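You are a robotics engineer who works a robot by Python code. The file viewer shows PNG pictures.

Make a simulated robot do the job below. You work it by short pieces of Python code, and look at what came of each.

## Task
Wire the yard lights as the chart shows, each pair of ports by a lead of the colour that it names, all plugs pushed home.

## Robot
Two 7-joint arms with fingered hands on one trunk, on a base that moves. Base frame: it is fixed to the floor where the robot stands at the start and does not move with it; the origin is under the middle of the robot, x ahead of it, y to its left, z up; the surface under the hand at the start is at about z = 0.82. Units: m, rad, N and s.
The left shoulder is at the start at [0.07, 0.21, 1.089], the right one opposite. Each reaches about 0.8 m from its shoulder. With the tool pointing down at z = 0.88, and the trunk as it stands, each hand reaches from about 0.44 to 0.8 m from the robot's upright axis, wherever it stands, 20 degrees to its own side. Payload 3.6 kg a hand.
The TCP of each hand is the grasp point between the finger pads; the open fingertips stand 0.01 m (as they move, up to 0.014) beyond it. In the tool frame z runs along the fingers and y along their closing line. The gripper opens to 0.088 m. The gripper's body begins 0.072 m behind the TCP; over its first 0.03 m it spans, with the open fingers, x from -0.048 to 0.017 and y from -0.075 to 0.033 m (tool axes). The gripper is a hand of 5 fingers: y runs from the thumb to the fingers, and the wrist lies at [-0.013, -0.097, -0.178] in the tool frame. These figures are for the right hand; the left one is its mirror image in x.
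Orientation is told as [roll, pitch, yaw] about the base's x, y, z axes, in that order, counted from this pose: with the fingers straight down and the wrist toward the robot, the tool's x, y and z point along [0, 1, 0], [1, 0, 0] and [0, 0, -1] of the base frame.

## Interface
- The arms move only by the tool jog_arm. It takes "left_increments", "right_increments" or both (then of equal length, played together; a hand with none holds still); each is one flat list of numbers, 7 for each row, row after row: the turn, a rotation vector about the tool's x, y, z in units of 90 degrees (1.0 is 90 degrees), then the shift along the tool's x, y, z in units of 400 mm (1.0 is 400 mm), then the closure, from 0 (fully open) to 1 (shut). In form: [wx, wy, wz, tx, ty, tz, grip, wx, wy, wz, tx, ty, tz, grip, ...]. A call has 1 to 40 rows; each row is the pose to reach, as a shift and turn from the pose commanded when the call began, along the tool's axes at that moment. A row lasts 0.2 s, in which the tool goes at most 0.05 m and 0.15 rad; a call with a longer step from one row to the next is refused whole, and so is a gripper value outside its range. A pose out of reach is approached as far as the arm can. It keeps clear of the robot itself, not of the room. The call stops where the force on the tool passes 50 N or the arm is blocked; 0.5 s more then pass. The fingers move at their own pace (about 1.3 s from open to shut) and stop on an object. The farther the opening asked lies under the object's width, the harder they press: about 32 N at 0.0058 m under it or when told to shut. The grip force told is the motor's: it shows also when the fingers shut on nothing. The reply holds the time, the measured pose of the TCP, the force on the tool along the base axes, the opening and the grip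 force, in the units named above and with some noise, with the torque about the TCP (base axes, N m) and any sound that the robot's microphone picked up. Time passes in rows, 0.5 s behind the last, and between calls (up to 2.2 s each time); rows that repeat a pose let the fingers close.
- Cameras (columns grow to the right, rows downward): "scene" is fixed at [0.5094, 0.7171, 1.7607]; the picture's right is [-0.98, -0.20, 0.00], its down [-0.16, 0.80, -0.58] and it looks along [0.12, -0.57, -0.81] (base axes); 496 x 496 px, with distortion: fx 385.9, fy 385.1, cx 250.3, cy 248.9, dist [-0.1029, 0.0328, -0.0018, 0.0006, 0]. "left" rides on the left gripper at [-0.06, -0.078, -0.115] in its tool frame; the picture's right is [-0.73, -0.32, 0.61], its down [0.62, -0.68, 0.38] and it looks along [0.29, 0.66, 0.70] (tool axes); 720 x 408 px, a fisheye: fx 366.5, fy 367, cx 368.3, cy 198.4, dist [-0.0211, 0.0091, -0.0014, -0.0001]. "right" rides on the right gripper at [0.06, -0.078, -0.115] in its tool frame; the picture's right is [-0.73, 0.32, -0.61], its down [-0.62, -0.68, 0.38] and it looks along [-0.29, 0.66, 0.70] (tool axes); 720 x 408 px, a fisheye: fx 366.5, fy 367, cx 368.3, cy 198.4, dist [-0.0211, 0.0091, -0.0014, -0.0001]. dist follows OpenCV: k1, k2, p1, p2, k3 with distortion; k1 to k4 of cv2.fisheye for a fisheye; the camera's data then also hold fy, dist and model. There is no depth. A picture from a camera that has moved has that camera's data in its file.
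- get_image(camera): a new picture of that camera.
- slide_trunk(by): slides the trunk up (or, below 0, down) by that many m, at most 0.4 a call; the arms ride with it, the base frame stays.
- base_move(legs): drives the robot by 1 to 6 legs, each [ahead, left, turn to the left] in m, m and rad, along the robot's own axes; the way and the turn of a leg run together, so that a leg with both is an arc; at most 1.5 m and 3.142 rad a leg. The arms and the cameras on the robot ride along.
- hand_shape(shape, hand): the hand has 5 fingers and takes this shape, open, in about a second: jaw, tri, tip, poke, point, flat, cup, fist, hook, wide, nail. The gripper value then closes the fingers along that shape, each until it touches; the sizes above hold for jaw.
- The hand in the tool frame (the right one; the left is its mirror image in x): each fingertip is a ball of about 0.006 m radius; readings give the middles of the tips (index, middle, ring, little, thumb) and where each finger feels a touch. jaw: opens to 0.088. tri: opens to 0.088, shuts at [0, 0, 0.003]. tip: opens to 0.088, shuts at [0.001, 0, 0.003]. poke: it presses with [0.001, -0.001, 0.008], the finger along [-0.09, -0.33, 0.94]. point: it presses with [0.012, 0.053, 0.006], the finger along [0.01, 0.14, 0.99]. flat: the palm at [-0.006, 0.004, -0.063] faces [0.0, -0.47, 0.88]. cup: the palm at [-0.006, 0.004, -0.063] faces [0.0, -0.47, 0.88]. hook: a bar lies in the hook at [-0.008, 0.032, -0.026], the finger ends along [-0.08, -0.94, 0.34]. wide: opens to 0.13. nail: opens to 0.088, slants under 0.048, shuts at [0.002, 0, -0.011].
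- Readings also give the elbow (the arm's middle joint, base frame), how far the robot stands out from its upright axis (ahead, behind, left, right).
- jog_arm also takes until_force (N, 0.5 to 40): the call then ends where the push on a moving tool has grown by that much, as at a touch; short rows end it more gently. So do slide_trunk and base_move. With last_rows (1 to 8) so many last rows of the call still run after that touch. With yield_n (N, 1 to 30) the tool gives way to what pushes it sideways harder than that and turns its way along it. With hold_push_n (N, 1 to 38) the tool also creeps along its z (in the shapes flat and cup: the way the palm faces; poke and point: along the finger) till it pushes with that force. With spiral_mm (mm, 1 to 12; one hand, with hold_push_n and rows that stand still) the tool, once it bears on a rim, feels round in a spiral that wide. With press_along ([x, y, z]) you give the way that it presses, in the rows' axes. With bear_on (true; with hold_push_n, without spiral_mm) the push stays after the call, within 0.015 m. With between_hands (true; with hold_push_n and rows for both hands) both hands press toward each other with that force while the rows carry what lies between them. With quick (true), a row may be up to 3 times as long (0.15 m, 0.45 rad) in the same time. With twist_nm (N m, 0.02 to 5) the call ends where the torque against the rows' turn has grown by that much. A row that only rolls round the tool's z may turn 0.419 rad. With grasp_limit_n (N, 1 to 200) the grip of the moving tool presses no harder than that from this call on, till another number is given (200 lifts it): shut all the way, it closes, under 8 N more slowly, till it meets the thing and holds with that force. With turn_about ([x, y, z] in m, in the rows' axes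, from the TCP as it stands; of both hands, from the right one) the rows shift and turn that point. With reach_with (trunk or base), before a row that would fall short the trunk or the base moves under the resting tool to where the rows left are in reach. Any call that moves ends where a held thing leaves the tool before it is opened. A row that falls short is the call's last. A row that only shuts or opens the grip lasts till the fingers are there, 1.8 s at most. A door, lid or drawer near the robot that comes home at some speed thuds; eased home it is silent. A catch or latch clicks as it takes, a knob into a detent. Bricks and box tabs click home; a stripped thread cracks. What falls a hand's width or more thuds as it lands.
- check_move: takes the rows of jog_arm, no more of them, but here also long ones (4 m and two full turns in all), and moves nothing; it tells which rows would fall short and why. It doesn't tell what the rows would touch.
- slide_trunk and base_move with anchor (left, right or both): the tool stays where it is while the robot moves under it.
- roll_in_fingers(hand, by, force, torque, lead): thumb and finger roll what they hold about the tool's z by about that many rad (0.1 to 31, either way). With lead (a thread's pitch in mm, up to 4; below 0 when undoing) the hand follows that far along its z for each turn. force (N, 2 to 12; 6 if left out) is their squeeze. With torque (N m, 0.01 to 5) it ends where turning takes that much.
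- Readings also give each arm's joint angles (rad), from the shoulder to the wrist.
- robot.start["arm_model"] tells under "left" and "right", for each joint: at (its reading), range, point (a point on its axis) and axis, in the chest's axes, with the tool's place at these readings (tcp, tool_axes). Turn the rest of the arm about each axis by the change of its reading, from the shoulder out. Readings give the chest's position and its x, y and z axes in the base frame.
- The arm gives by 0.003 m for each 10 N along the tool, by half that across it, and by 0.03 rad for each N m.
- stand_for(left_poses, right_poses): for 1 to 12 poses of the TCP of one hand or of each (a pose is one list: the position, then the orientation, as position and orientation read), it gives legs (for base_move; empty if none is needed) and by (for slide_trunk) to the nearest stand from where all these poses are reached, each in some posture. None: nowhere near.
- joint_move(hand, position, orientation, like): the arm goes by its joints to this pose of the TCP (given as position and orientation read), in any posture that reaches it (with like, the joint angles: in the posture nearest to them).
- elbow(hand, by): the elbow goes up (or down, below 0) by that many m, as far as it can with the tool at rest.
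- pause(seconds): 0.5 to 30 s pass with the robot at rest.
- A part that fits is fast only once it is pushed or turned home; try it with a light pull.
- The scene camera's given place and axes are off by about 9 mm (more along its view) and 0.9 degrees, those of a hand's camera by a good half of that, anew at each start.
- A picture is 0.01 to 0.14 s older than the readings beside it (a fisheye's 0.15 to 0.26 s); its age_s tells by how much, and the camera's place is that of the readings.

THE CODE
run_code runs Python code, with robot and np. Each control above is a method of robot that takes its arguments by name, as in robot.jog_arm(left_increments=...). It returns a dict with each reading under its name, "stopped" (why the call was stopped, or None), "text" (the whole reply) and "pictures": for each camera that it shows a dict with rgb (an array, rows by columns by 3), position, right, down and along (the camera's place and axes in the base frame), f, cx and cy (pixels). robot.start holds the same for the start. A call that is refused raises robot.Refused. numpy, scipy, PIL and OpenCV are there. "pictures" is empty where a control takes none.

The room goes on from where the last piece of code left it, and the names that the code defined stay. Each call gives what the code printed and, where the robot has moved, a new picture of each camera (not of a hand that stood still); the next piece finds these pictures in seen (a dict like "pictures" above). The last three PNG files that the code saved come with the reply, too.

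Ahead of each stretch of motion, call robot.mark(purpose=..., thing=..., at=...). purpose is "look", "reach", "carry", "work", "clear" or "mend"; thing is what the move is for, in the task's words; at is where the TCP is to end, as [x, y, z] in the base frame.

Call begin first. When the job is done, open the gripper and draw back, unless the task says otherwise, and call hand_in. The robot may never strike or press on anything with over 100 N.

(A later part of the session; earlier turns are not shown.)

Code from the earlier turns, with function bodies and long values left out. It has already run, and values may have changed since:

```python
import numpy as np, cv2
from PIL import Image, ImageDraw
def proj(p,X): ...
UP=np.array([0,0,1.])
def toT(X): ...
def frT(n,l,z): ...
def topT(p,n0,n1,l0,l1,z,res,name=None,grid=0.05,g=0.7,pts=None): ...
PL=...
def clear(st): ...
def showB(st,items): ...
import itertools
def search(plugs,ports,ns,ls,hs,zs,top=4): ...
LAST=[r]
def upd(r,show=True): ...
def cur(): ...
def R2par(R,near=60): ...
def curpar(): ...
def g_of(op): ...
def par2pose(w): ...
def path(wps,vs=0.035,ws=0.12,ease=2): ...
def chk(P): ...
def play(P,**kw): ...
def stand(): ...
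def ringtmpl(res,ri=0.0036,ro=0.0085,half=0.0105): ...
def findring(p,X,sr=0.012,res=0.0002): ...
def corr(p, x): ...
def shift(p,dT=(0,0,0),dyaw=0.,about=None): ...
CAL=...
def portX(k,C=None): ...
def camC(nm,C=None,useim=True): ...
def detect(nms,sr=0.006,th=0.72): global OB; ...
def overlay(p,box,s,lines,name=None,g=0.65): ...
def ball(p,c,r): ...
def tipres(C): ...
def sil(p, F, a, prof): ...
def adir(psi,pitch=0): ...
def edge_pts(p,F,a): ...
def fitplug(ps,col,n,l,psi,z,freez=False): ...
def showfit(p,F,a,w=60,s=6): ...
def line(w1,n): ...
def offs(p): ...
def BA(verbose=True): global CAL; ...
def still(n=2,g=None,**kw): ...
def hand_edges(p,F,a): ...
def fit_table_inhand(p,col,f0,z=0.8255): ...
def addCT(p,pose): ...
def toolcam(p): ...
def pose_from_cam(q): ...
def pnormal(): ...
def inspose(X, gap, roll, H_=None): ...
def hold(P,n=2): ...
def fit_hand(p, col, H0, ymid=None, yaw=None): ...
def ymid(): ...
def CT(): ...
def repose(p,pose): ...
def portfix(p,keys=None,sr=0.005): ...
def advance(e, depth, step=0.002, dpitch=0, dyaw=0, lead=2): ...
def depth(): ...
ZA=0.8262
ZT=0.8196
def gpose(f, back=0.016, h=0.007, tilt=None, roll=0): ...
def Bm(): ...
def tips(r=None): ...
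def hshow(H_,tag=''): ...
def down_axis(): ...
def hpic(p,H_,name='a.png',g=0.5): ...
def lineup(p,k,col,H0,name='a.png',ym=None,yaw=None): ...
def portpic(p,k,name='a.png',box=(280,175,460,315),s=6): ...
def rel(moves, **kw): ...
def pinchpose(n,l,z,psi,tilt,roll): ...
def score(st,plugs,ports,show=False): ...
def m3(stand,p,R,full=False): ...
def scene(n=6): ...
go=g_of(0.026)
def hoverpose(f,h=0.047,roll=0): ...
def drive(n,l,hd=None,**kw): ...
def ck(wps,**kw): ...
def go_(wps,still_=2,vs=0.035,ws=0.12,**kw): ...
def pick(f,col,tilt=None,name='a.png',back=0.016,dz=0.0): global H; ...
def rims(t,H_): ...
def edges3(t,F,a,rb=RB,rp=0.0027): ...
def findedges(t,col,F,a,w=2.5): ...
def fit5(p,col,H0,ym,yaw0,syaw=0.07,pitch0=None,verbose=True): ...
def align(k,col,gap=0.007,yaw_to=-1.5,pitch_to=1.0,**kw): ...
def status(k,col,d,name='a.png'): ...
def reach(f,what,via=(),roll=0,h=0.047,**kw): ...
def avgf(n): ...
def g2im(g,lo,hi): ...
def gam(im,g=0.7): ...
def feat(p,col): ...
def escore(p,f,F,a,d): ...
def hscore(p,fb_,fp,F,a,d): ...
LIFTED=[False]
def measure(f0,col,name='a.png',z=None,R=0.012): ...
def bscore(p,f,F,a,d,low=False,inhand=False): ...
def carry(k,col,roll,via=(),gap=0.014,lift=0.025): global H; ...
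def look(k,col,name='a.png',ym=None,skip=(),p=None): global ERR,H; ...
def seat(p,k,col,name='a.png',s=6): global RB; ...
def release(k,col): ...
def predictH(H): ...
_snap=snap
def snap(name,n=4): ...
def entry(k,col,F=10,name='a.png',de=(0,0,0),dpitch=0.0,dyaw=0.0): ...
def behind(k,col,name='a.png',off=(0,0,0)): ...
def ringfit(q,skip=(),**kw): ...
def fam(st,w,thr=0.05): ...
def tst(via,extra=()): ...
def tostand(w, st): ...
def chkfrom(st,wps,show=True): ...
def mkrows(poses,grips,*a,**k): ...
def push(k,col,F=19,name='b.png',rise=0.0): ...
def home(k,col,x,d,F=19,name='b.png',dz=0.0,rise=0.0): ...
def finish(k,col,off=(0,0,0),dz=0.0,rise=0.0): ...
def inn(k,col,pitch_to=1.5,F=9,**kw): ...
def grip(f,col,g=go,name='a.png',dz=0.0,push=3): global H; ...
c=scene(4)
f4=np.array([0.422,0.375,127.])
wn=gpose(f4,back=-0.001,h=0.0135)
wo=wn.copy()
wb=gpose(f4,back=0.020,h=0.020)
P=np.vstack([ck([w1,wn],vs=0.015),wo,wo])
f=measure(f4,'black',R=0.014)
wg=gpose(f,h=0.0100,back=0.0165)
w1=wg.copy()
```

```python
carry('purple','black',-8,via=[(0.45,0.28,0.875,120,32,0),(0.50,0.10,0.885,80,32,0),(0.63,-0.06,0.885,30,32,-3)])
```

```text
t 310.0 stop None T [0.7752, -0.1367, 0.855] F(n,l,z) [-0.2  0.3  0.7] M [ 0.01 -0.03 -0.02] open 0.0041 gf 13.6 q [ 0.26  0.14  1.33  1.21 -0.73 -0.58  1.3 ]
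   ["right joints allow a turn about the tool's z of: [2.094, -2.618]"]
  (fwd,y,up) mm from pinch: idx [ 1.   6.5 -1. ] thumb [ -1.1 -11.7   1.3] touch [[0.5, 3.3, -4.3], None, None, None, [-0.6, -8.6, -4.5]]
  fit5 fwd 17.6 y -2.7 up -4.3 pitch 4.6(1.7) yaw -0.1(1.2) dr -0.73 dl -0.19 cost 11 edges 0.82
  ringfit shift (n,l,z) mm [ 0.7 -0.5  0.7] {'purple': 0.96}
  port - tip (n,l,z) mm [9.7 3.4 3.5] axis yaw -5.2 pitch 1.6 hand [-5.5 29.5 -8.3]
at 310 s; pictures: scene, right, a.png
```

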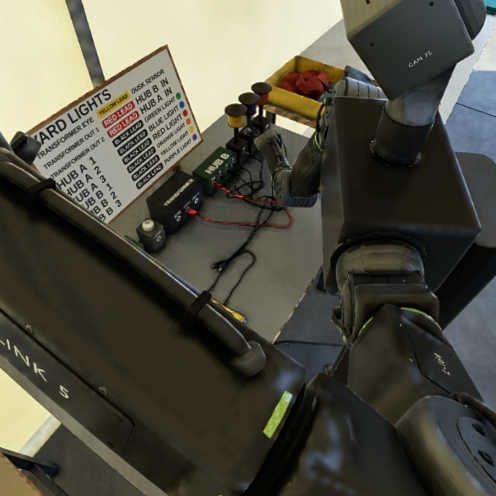

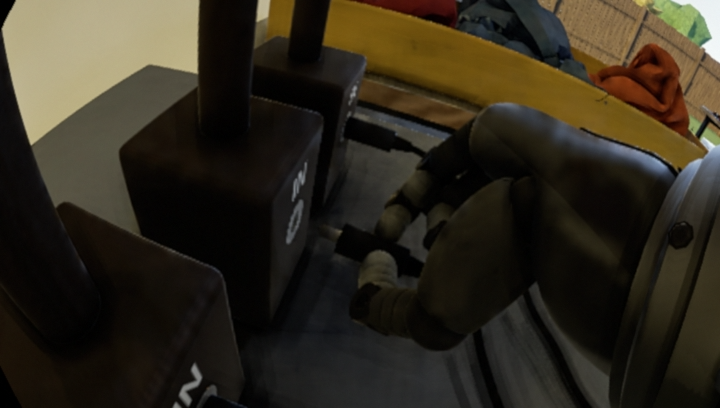

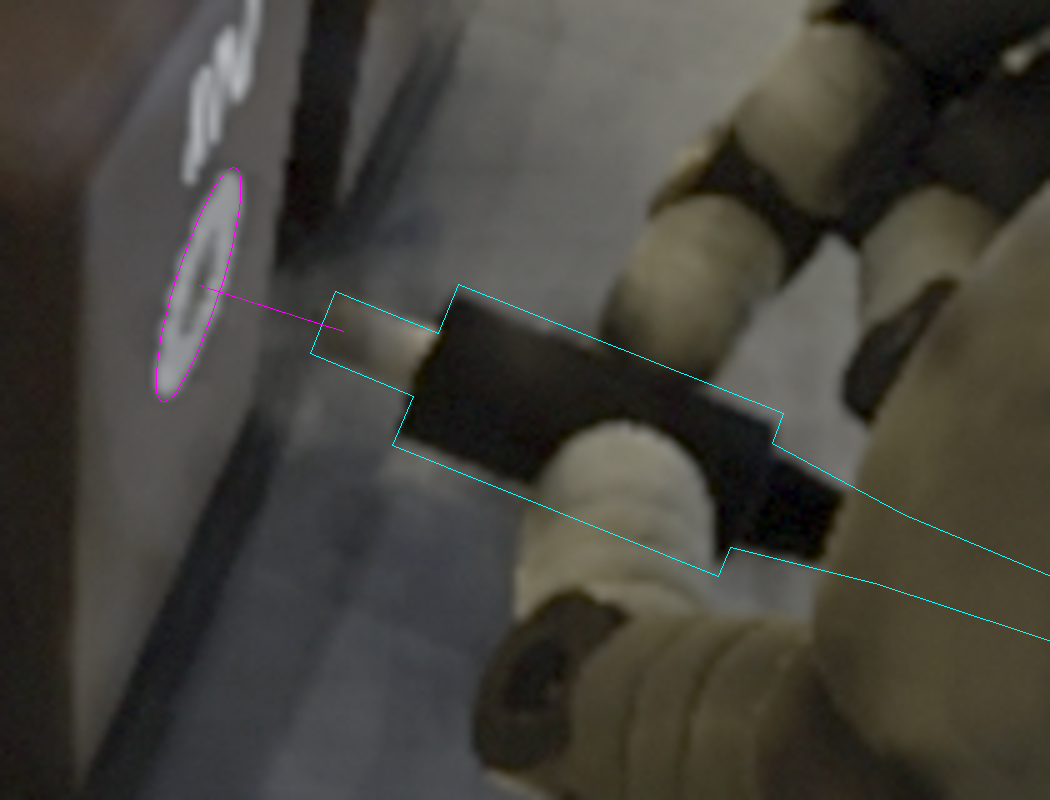

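```python
ERR=(np.array([0.0097,0.0026,0.0024]),-3.8,3.5)
align('purple','black',pitch_to=2.0)
```

```text
t 310.8 stop None T [0.7752, -0.1358, 0.8588] F(n,l,z) [ 0.5 -0.1 -0.3] M [ 0.   -0.01 -0.03] open 0.004 gf 13.4 q [ 0.24  0.15  1.3   1.23 -0.68 -0.61  1.25]
   ["right joints allow a turn about the tool's z of: [1.92, -2.618]"]
  (fwd,y,up) mm from pinch: idx [ 1.   6.5 -1. ] thumb [ -0.3 -12.1  -1.2] touch [[1.3, 3.5, -3.9], None, None, None, [-0.6, -8.9, -3.9]]
  fit5 fwd 17.6 y -2.7 up -4.5 pitch 3.9(1.6) yaw 0.3(1.1) dr -0.71 dl -0.14 cost 10 edges 0.84
  ringfit shift (n,l,z) mm [ 1.3 -0.   0.4] {'purple': 0.95}
  port - tip (n,l,z) mm [9.  1.4 1. ] axis yaw -3.6 pitch -0.5 hand [-3.3 27.9 -8.6]
at 311 s; pictures: scene, right, a.png
```

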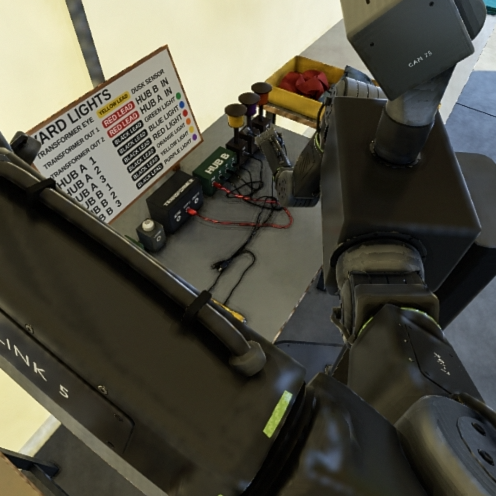

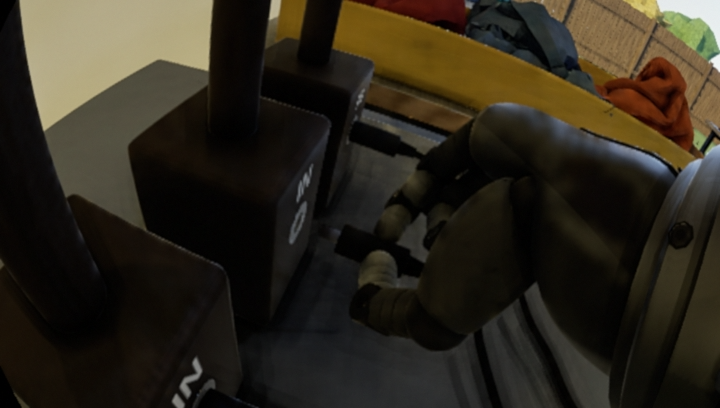

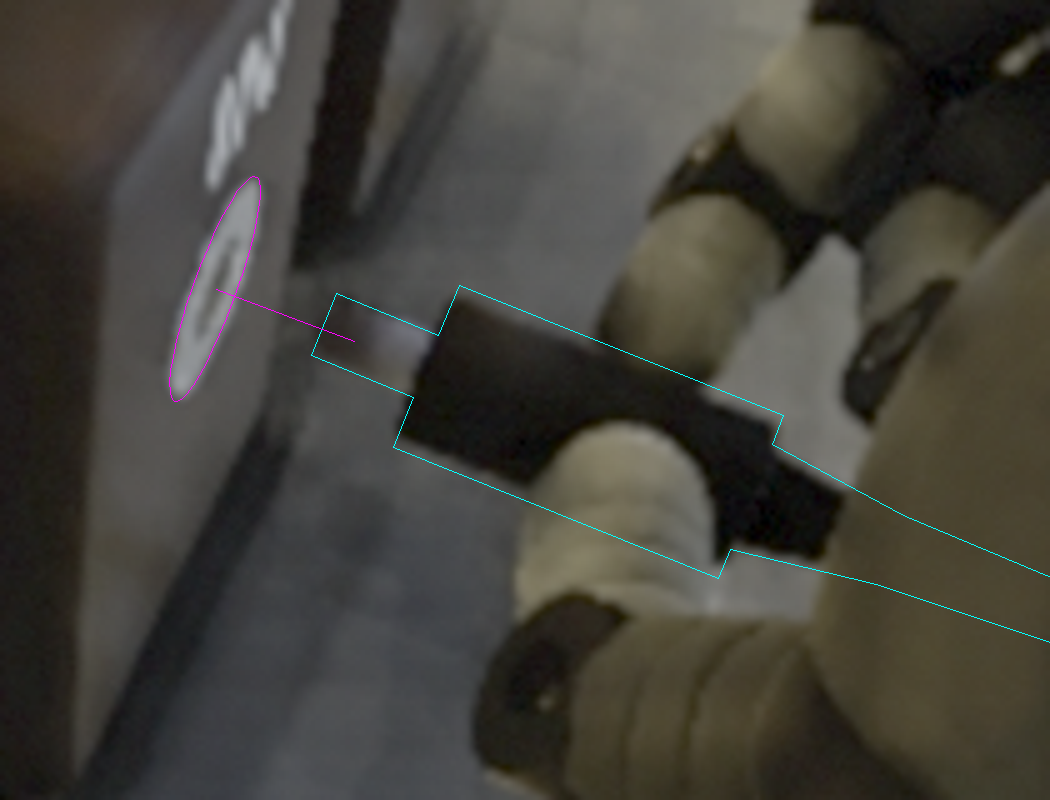

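```python
ERR=(np.array([0.009,0.0009,0.0001]),-2.5,0.0)
entry('purple','black',F=7)
```

```text
t 313.2 stop stopped in row 10 (right hand): the force on the tool changed by as much as was asked; the commanded pose now lies on the row's line, as far along as the tool got T [0.7921, -0.1327, 0.862] F(n,l,z) [-0.1 -0.5  0.8] M [-0.02  0.   -0.01] open 0.0036 gf 12.8 q [ 0.28  0.18  1.3   1.18 -0.73 -0.6   1.28]
   ["right joints allow a turn about the tool's z of: [1.745, -2.443]", "stopped in row 10 (right hand): the force on the tool changed by as much as was asked; the commanded pose now lies on the row's line, as far along as the tool got"]
  (fwd,y,up) mm from pinch: idx [ 1.   6.5 -1. ] thumb [ -3.4 -11.5  -2.5] touch [[0.2, 2.7, -5.8], None, None, None, [-2.2, -9.3, -7.2]]
  hand says pin 7.9 mm in
at 313 s; pictures: scene, right, a.png
```

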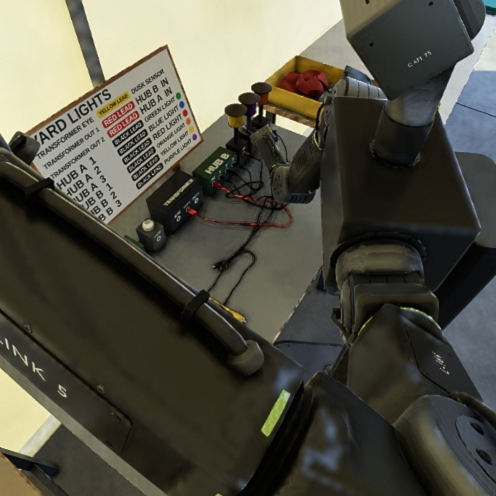

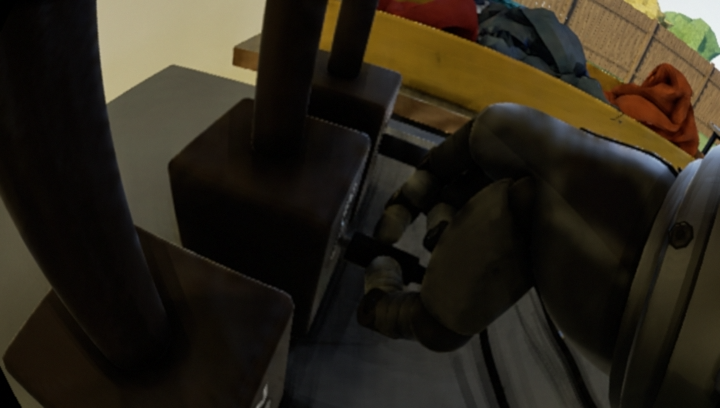

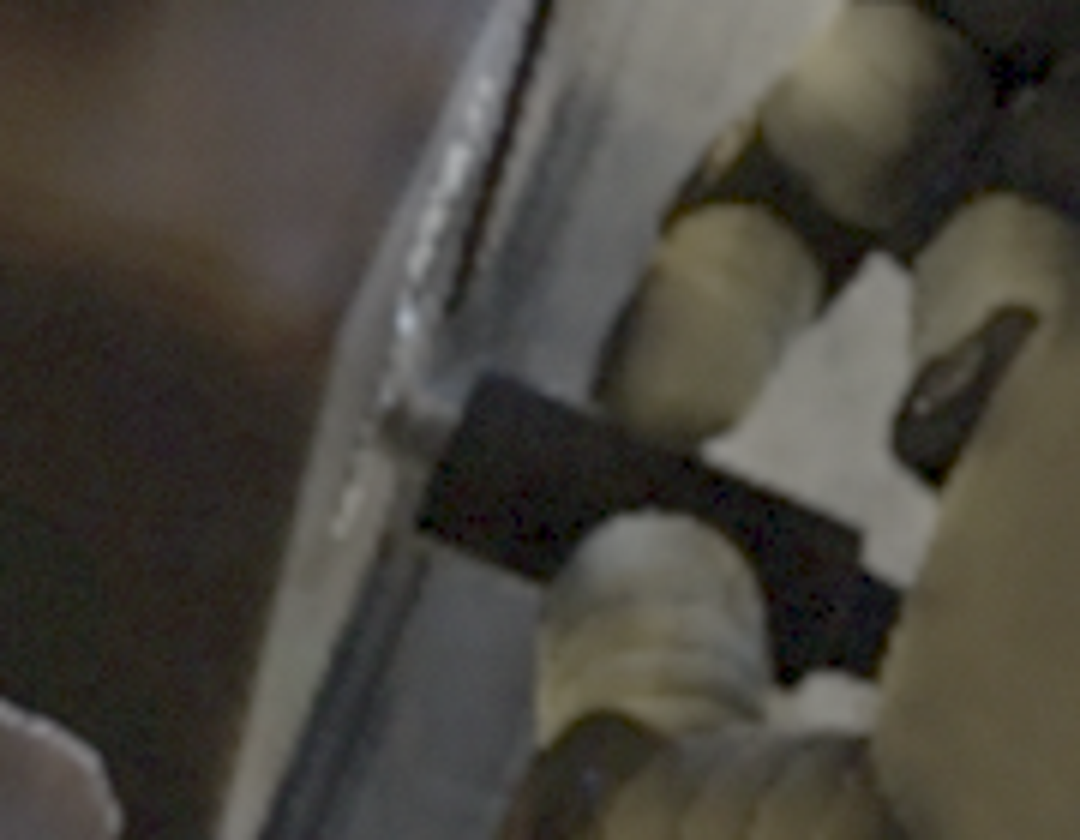

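```python
x,d=behind('purple','black',off=(0,0,0.0))
```

```text
t 315.8 stop None T [0.7737, -0.1366, 0.8541] F(n,l,z) [-0.7  0.4  0.1] M [-0.    0.01  0.04] open 0.0236 gf 0.1 q [ 0.24  0.15  1.31  1.22 -0.69 -0.59  1.25]
   ["right joints allow a turn about the tool's z of: [1.92, -2.443]"]
  ringfit shift (n,l,z) mm [1.4 0.  0.3] {'purple': 0.83}
  seat purple gap 4.9 mm, off 1.4 mm, angle -4.8 deg, score 0.63
  pinch - port (n,l,z) mm [-36.8  -2.4  -0.8]
at 316 s; pictures: scene, right, a.png
```

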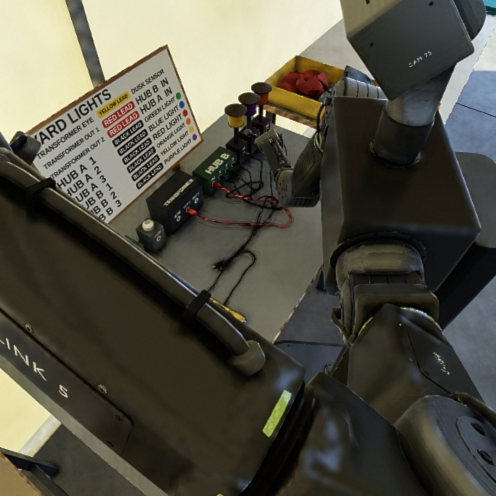

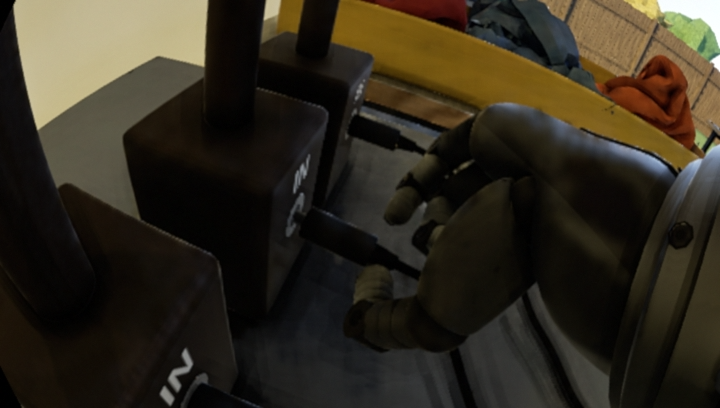

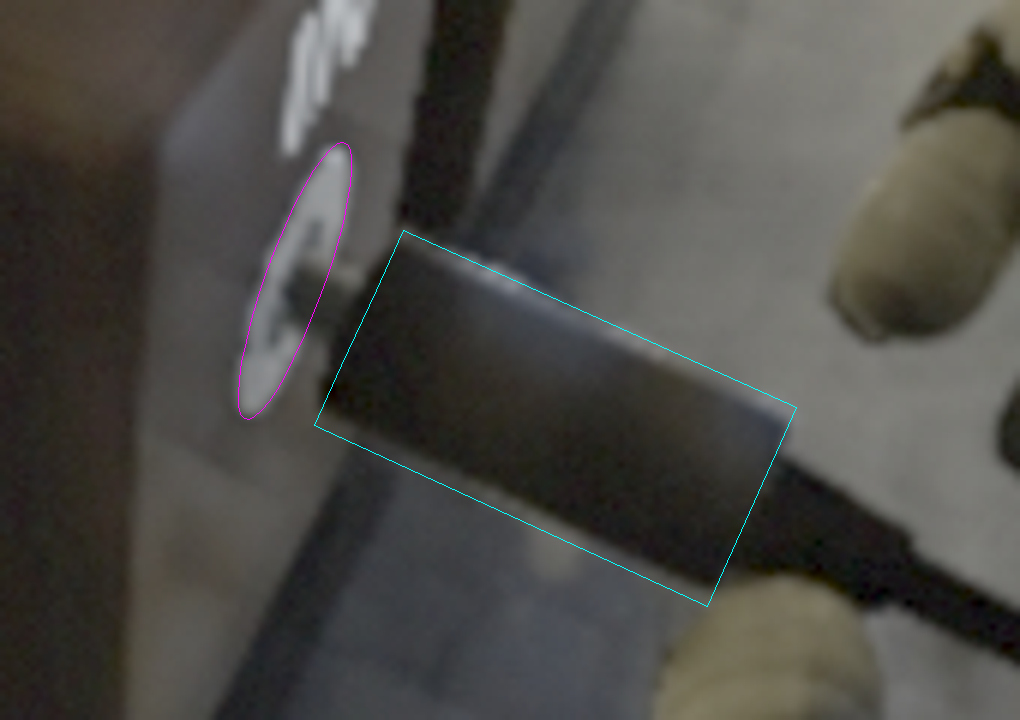

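```python
if home('purple','black',x,d,F=21,dz=-0.0008,rise=0.0004): release('purple','black')
```

```text
t 316.8 stop None T [0.7709, -0.1356, 0.8521] F(n,l,z) [ 0.9  0.8 -0.3] M [ 0.01 -0.01  0.  ] open 0.0113 gf 0.0 q [ 0.23  0.14  1.31  1.22 -0.68 -0.59  1.25]
   ["right joints allow a turn about the tool's z of: [1.92, -2.443]"]
  (fwd,y,up) mm from pinch: idx [ 1.5  7.7 -0.6] thumb [ -0.1 -17.4   0. ] touch None
t 319.3 stop stopped in row 8 (right hand): the force on the tool changed by as much as was asked; the commanded pose now lies on the row's line, as far along as the tool got T [0.7788, -0.1366, 0.8535] F(n,l,z) [-9.8 -2.1 -0.7] M [ 0.01 -0.13 -0.03] open 0.001 gf 11.1 q [ 0.26  0.16  1.31  1.18 -0.71 -0.59  1.26]
   ["right joints allow a turn about the tool's z of: [1.745, -2.443]", 'heard: snap', "stopped in row 8 (right hand): the force on the tool changed by as much as was asked; the commanded pose now lies on the row's line, as far along as the tool got"]
  (fwd,y,up) mm from pinch: idx [ 1.4  3.1 -0.8] thumb [ -3.  -10.3   0.7] touch [[2.7, 1.5, -0.4], None, None, None, [-1.7, -6.1, 0.8]]
  snap heard: True
t 321.0 stop None T [0.7754, -0.137, 0.853] F(n,l,z) [ 2.9 -0.2 -0.3] M [-0.01  0.02 -0.04] open 0.0 gf 11.1 q [ 0.24  0.15  1.31  1.21 -0.68 -0.6   1.24]
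   ["right joints allow a turn about the tool's z of: [1.92, -2.443]"]
  ringfit shift (n,l,z) mm [ 0.9 -0.8  0.9] {'purple': 0.5}
  seat purple gap 0.8 mm, off 0.2 mm, angle 2.1 deg, score 0.55
  pinch - port (n,l,z) mm [-35.5  -3.6  -1.2]
t 326.3 stop None T [0.7605, -0.1378, 0.8863] F(n,l,z) [-0.4 -0.  -0.7] M [ 0.01 -0.01 -0.01] open 0.0266 gf 0.1 q [ 0.2   0.11  1.3   1.4  -0.56 -0.71  1.13]
   ["right joints allow a turn about the tool's z of: [2.793, -6.283]"]
at 327 s; pictures: scene, right, c.png
```

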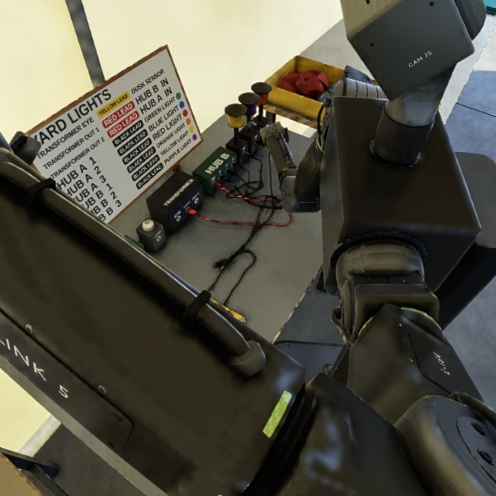

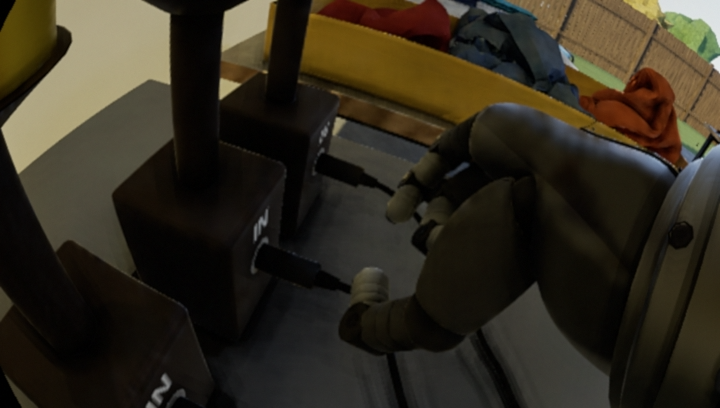

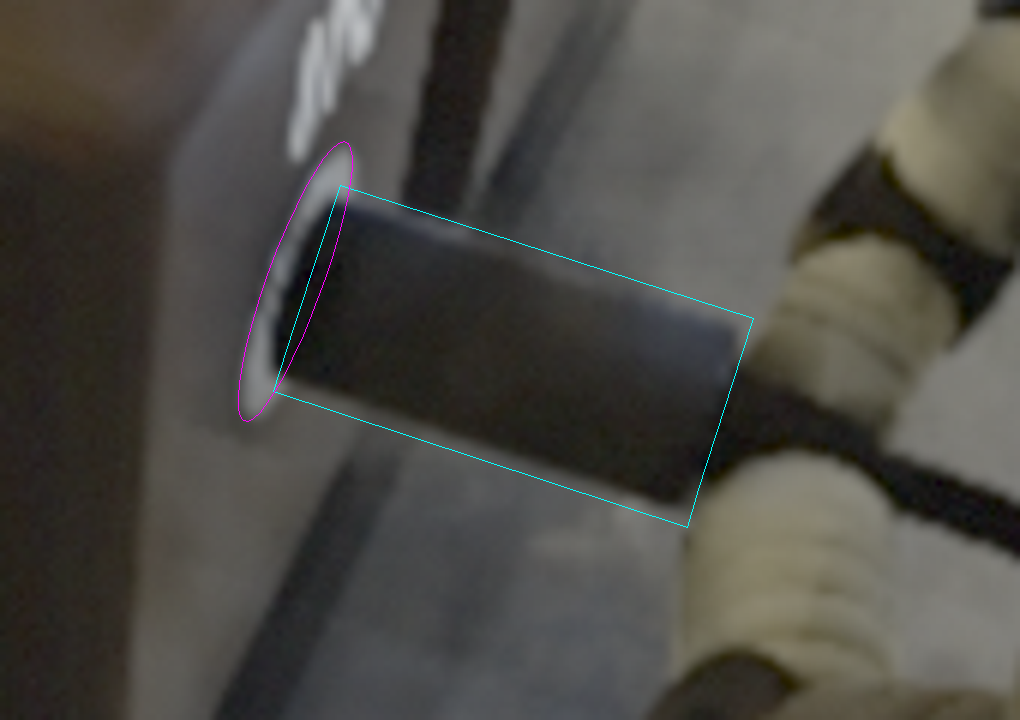

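```python
c=scene(4)
topT(c,0.38,0.85,-0.2,0.55,ZA,0.0007,'a.png')
```

```text
at 328 s; pictures: a.png
```

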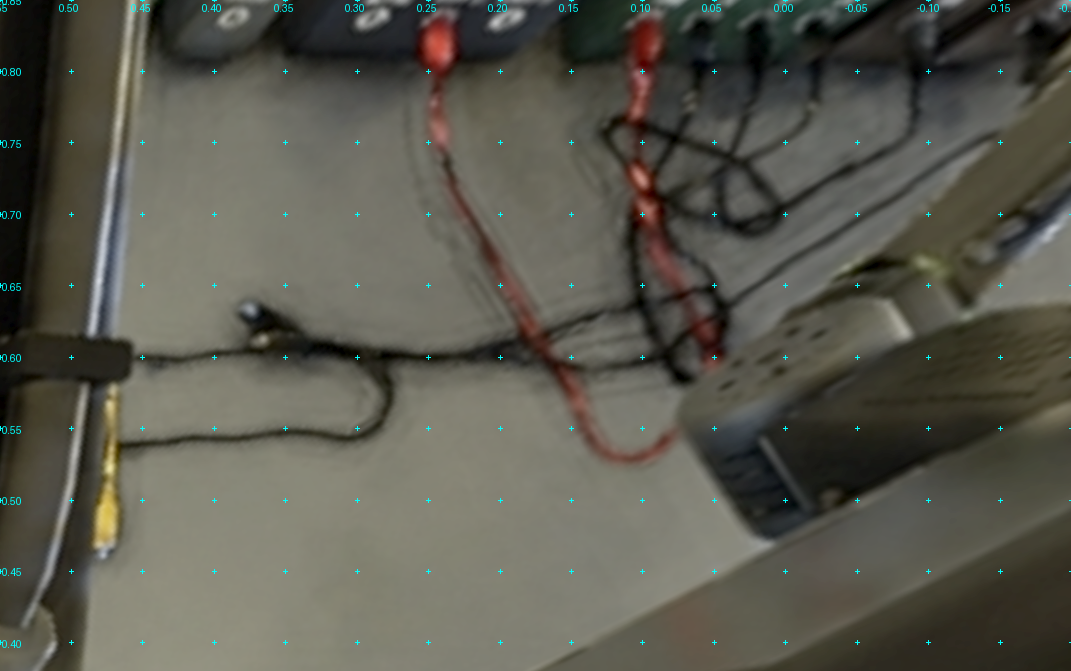

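```python
q0=corr(snap('last',1),CAL['mount']['R']);tp0,tR0=pose_from_cam(q0)
def camat(w):
    p,R=par2pose(np.r_[w[:6],0]);q=dict(q0);M=R@tR0.T
    q['position']=p+M@(q0['position']-tp0)
    for k in ('right','down','along'): q[k]=M@q0[k]
    return q
pts=np.array([frT(n,l,ZT) for n,l in [(0.64,0.03),(0.58,0.07),(0.70,0.10),(0.53,0.11),(0.60,0.17),(0.62,0.37)]])
for w in [(0.60,-0.07,0.90,80,35,0),(0.58,-0.05,0.90,70,35,0),(0.56,-0.02,0.91,60,35,0),(0.56,-0.02,0.91,60,35,10),(0.58,-0.04,0.91,80,35,15),(0.54,0.02,0.92,45,30,10)]:
    print(w,proj(camat(w),pts).round().astype(int).tolist(),round(float(m3(stand(),*par2pose(np.r_[w,0]))),2))
```

```text
(0.6, -0.07, 0.9, 80, 35, 0) [[229, 244], [148, 302], [184, 171], [78, 347], [69, 245], [-15, 190]] 0.37
(0.58, -0.05, 0.9, 70, 35, 0) [[245, 241], [173, 313], [182, 178], [106, 373], [73, 270], [-35, 230]] 0.41
(0.56, -0.02, 0.91, 60, 35, 0) [[272, 238], [218, 318], [191, 189], [161, 392], [97, 297], [-38, 277]] 0.17
(0.56, -0.02, 0.91, 60, 35, 10) [[280, 216], [230, 301], [198, 167], [181, 376], [114, 286], [-16, 277]] 0.3
(0.58, -0.04, 0.91, 80, 35, 15) [[290, 203], [218, 270], [233, 131], [154, 322], [126, 222], [24, 176]] 0.29
(0.54, 0.02, 0.92, 45, 30, 10) [[290, 195], [265, 283], [192, 165], [235, 371], [134, 300], [-26, 332]] -0.02
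at 328 s; pictures: none, as the robot has not moved
```

```python
w=(0.585,-0.035,0.905,80,35,15,go)
robot.mark(purpose='look',thing='black lead caught among the cords',at=frT(*w[:3]).tolist())
go_([(0.70,-0.11,0.90,20,30,-2,go),w])
p=snap('look1',4);q=corr(p,CAL['mount']['R'])
topT(q,0.50,0.80,-0.06,0.32,ZT+0.004,0.00035,'a.png',g=0.55)
overlay(q,(80,90,380,360),3.6,[],'b.png',0.55)
```

```text
t 332.7 stop None T [0.5848, -0.0336, 0.9049] F(n,l,z) [-0.4 -0.6 -0.3] M [-0.02  0.    0.04] open 0.0266 gf 0.1 q [-0.79  0.34  1.01  1.54  1.5  -1.16 -0.25]
   ["right joints allow a turn about the tool's z of: [2.443, -0.873]"]
at 333 s; pictures: scene, right, a.png, b.png
```

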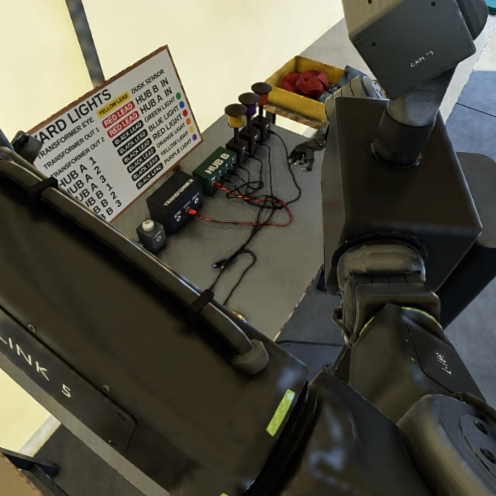

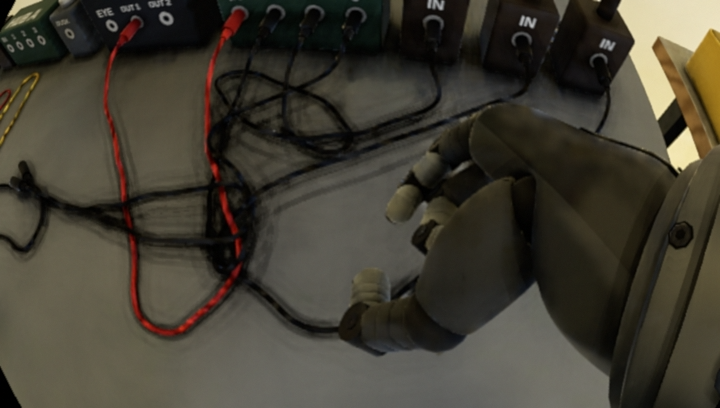

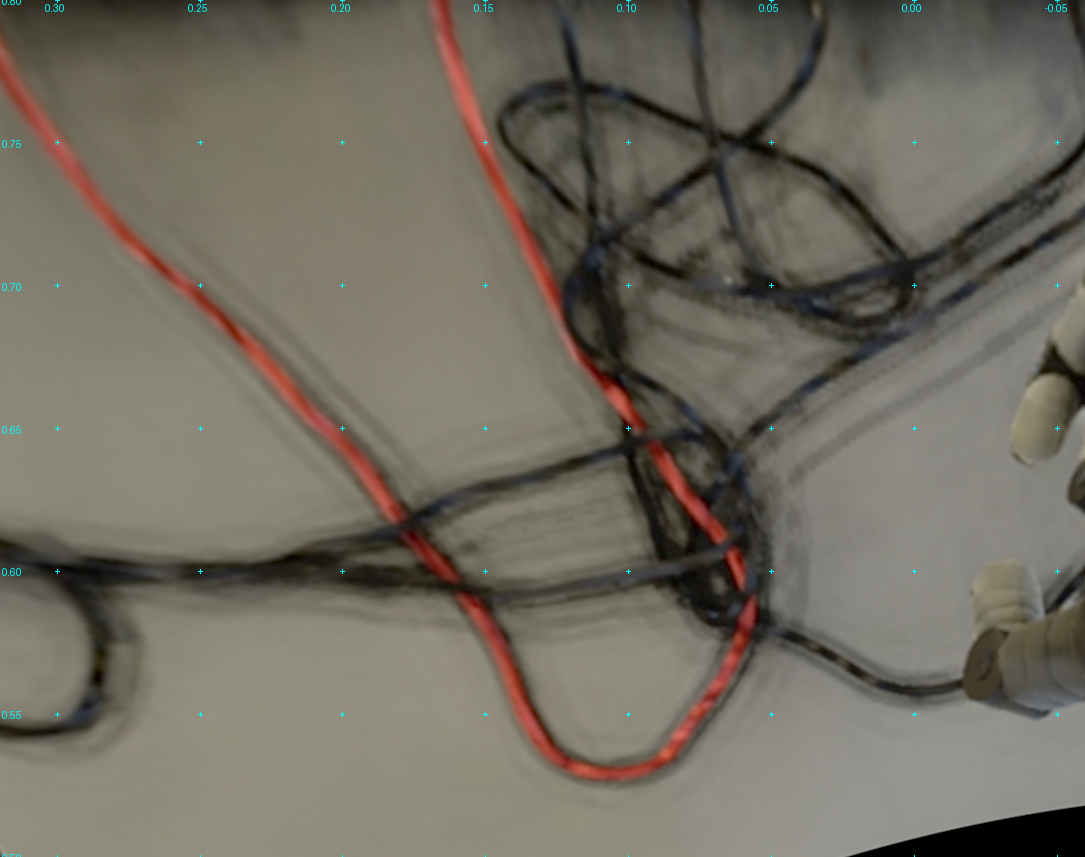

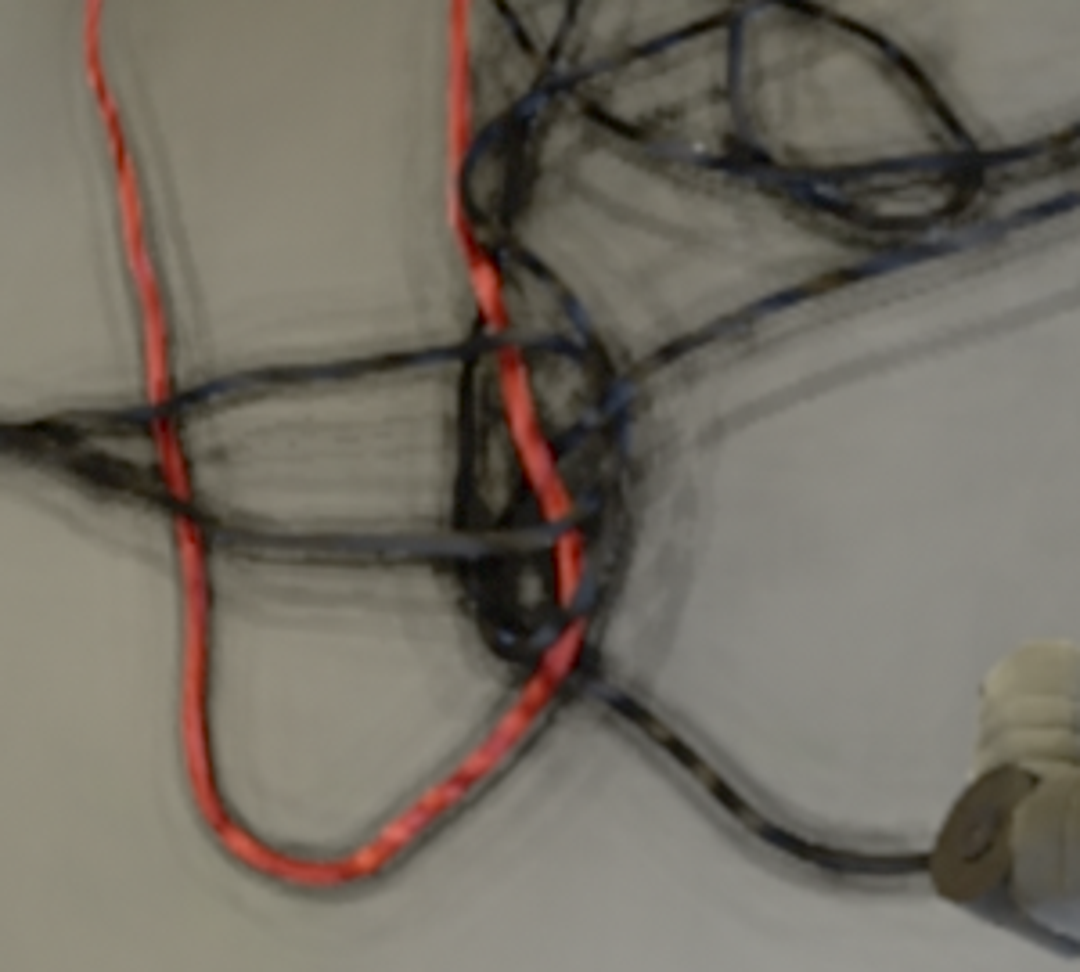

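```python
p=_snap('look1',16);q=corr(p,CAL['mount']['R'])
overlay(q,(195,160,295,295),8,[],'a.png',0.4)
im=np.array(p['rgb'],float)[165:290,200:290]
im=np.clip((im-im.min())/(70-im.min()),0,1)**0.7*255
Image.fromarray(im.astype(np.uint8)).resize((810,1125),Image.BICUBIC).save('b.png')
```

```text
at 333 s; pictures: a.png, b.png
```

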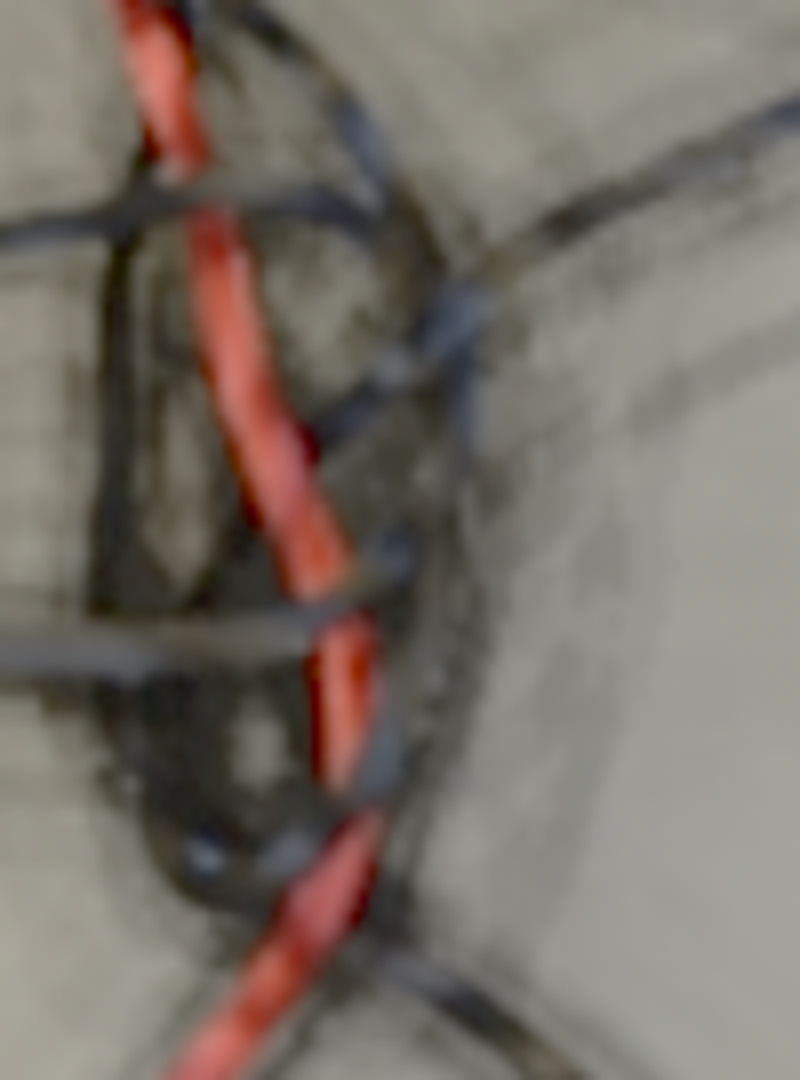

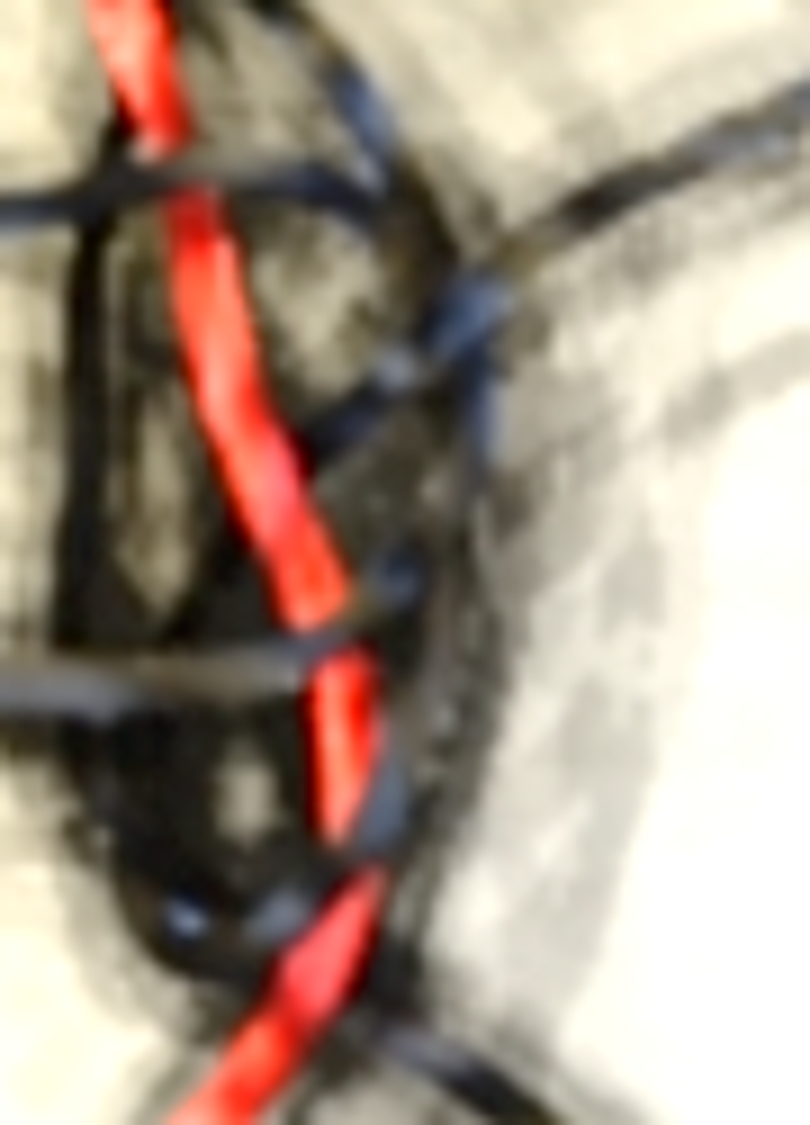

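```python
print(PL)
for k,(n,l,ps) in dict(K3a=(0.63,0.38,70),K3b=(0.61,0.375,85),K2a=(0.60,0.622,85),K2b=(0.552,0.63,85),Ya=(0.465,0.53,181),Yb=(0.467,0.48,181),K1a=(0.712,0.737,4),K1b=(0.712,0.69,12),R1a=(0.503,0.78,148),R1b=(0.48,0.738,140)).items():
    PL[k]=(n-0.016*np.cos(np.radians(ps))+0.009,l-0.016*np.sin(np.radians(ps)),ps)
r=LAST[0];print('left',toT(r['left_position']),toT(r['left_elbow']) if 'left_elbow' in r else None,[k for k in r if k not in('text','pictures')])
print(toT(np.array([0.5094,0.7171,1.7607])))
import time;t0=time.time()
plugs=['K3a','K2a','K1a','K1b','R1a','R1b'];ports={'red':-8,'green':-8,'blue':-8,'Ain':-10,'A1':26,'A3':26}
search(plugs,ports,[0.04,0.09,0.14],[0.8,0.88,0.96,1.04],[10,20,30],[1.27,1.32,1.37],top=6);print(time.time()-t0)
```

```text
{'K1a': (0.7, 0.742, 4), 'K1b': (0.7, 0.693, 12), 'R1a': (0.517, 0.777, 148), 'R1b': (0.493, 0.735, 140), 'Ya': (0.48, 0.535, 180), 'Yb': (0.483, 0.486, 182), 'K2a': (0.6, 0.613, 85), 'K2b': (0.551, 0.62, 85), 'K3a': (0.675, 0.458, 28), 'K3b': (0.7, 0.412, 36), 'K4a': (0.497, 0.395, 95), 'K4b': (0.447, 0.385, 95), 'R2a': (0.728, 0.294, 20), 'R2b': (0.742, 0.248, 20), 'K5a': (0.655, -0.115, -65), 'K5b': (0.607, -0.135, -65), 'K6a': (0.457, 0.06, 198), 'K6b': (0.475, 0.013, 198)}
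left [0.507 0.862 1.464] [0.135 0.814 1.56 ] ['stopped', 't', 'left_position', 'left_orientation', 'left_wrist_force', 'left_mean force', 'left_moment', 'left_opening', 'left_grip_force', 'left_shape', 'left_fingertips', 'left_joint angles', 'left_elbow', 'right_position', 'right_orientation', 'right_wrist_force', 'right_mean force', 'right_moment', 'right_opening', 'right_grip_force', 'right_shape', 'right_fingertips', 'right_joint angles', 'right_elbow', "right joints allow a turn about the tool's z of", 'trunk travel left (down, up)', 'robot x, y, heading', 'stands out', 'chest position', 'chest axes']
[0.219 0.852 1.761]
(0.14, 1.04, 30, 1.37) clear 0.047 {'K3a': -1.0, 'K2a': 0.28, 'K1a': 0.39, 'K1b': 0.55, 'R1a': 0.38, 'R1b': 0.3, 'red': 0.15, 'green': 0.36, 'blue': 0.4, 'Ain': 0.17, 'A1': -1.0, 'A3': -1.0}
(0.14, 1.04, 30, 1.32) clear 0.047 {'K3a': -1.0, 'K2a': 0.45, 'K1a': 0.24, 'K1b': 0.44, 'R1a': 0.27, 'R1b': 0.2, 'red': 0.02, 'green': 0.2, 'blue': 0.45, 'Ain': 0.54, 'A1': 0.36, 'A3': -1.0}
(0.14, 1.04, 30, 1.27) clear 0.047 {'K3a': -1.0, 'K2a': 0.38, 'K1a': 0.06, 'K1b': 0.25, 'R1a': 0.18, 'R1b': 0.11, 'red': -0.08, 'green': 0.1, 'blue': 0.32, 'Ain': 0.52, 'A1': 0.59, 'A3': -0.0}
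(0.09, 1.04, 30, 1.37) clear 0.078 {'K3a': -1.0, 'K2a': -1.0, 'K1a': 0.45, 'K1b': 0.58, 'R1a': 0.39, 'R1b': 0.37, 'red': -1.0, 'green': -1.0, 'blue': -1.0, 'Ain': -1.0, 'A1': -1.0, 'A3': -1.0}
(0.09, 1.04, 30, 1.32) clear 0.078 {'K3a': -1.0, 'K2a': 0.45, 'K1a': 0.32, 'K1b': 0.48, 'R1a': 0.36, 'R1b': 0.27, 'red': 0.16, 'green': 0.39, 'blue': 0.3, 'Ain': -0.01, 'A1': -1.0, 'A3': -1.0}
(0.09, 1.04, 30, 1.27) clear 0.078 {'K3a': -1.0, 'K2a': 0.45, 'K1a': 0.12, 'K1b': 0.28, 'R1a': 0.25, 'R1b': 0.18, 'red': 0.03, 'green': 0.24, 'blue': 0.48, 'Ain': 0.42, 'A1': 0.13, 'A3': -1.0}
0.4410736560821533
at 333 s; pictures: none, as the robot has not moved
```

```python
def srch(plugs,ports,top=3,ns=np.arange(0.0,0.24,0.03),ls=np.arange(0.45,1.1,0.04),hs=(0,10,20,30,40),zs=(1.23,1.27,1.31,1.35)):
    res=[(score(st,plugs,ports),st) for st in itertools.product(ns,ls,hs,zs) if clear(st)>0.035]
    res.sort(reverse=True)
    for s,st in res[:top]: score(tuple(round(float(v),2) for v in st),plugs,ports,True)
    print()
t0=time.time()
srch(['K3a','K2a','K1a','K1b','R1a','R1b'],{'red':-8,'green':-8,'blue':-8,'Ain':-10,'A1':26,'A3':26})
srch(['K3a','Ya','Yb','R1a','R1b'],{'eye':0,'dusk':0,'o2':20,'Ain':-10})
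print(time.time()-t0)
pl=robot.get_image(camera='left')
pl=pl['pictures']['left'] if 'pictures' in pl else pl
Image.fromarray(pl['rgb']).save('a.png');print(toT(np.array(pl['position'])),toT(np.array(pl['along'])))
S=robot.start['pictures'];Image.fromarray(np.vstack([S['left']['rgb'],S['right']['rgb']])).save('b.png');Image.fromarray(S['scene']['rgb']).resize((992,992)).save('c.png')
```

```text
(0.06, 0.85, 40.0, 1.27) clear 0.049 {'K3a': 0.31, 'K2a': 0.49, 'K1a': -0.1, 'K1b': 0.01, 'R1a': 0.45, 'R1b': 0.32, 'red': -0.14, 'green': -0.01, 'blue': 0.15, 'Ain': 0.4, 'A1': 0.53, 'A3': 0.52}
(0.06, 0.89, 40.0, 1.23) clear 0.050 {'K3a': 0.14, 'K2a': 0.42, 'K1a': -0.14, 'K1b': -0.0, 'R1a': 0.29, 'R1b': 0.22, 'red': -0.17, 'green': -0.05, 'blue': 0.16, 'Ain': 0.46, 'A1': 0.47, 'A3': 0.47}
(0.06, 0.89, 30.0, 1.23) clear 0.051 {'K3a': 0.33, 'K2a': 0.49, 'K1a': -0.17, 'K1b': -0.02, 'R1a': 0.54, 'R1b': 0.35, 'red': -0.22, 'green': -0.12, 'blue': 0.07, 'Ain': 0.27, 'A1': 0.56, 'A3': 0.44}

(0.12, 0.69, 40.0, 1.35) clear 0.076 {'K3a': 0.56, 'Ya': 0.44, 'Yb': 0.29, 'R1a': 0.7, 'R1b': 0.58, 'eye': 0.54, 'dusk': 0.43, 'o2': -0.0, 'Ain': -0.04}
(0.09, 0.69, 40.0, 1.31) clear 0.099 {'K3a': 0.57, 'Ya': 0.29, 'Yb': 0.2, 'R1a': 0.65, 'R1b': 0.51, 'eye': 0.54, 'dusk': 0.46, 'o2': -0.06, 'Ain': -0.05}
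(0.03, 0.65, 40.0, 1.23) clear 0.171 {'K3a': 0.5, 'Ya': 0.27, 'Yb': 0.14, 'R1a': 0.66, 'R1b': 0.47, 'eye': 0.5, 'dusk': 0.48, 'o2': 0.05, 'Ain': -0.08}

19.54556941986084
[0.466 0.774 1.579] [ 0.45   0.559 -0.697]
at 333 s; pictures: a.png, b.png, c.png
```

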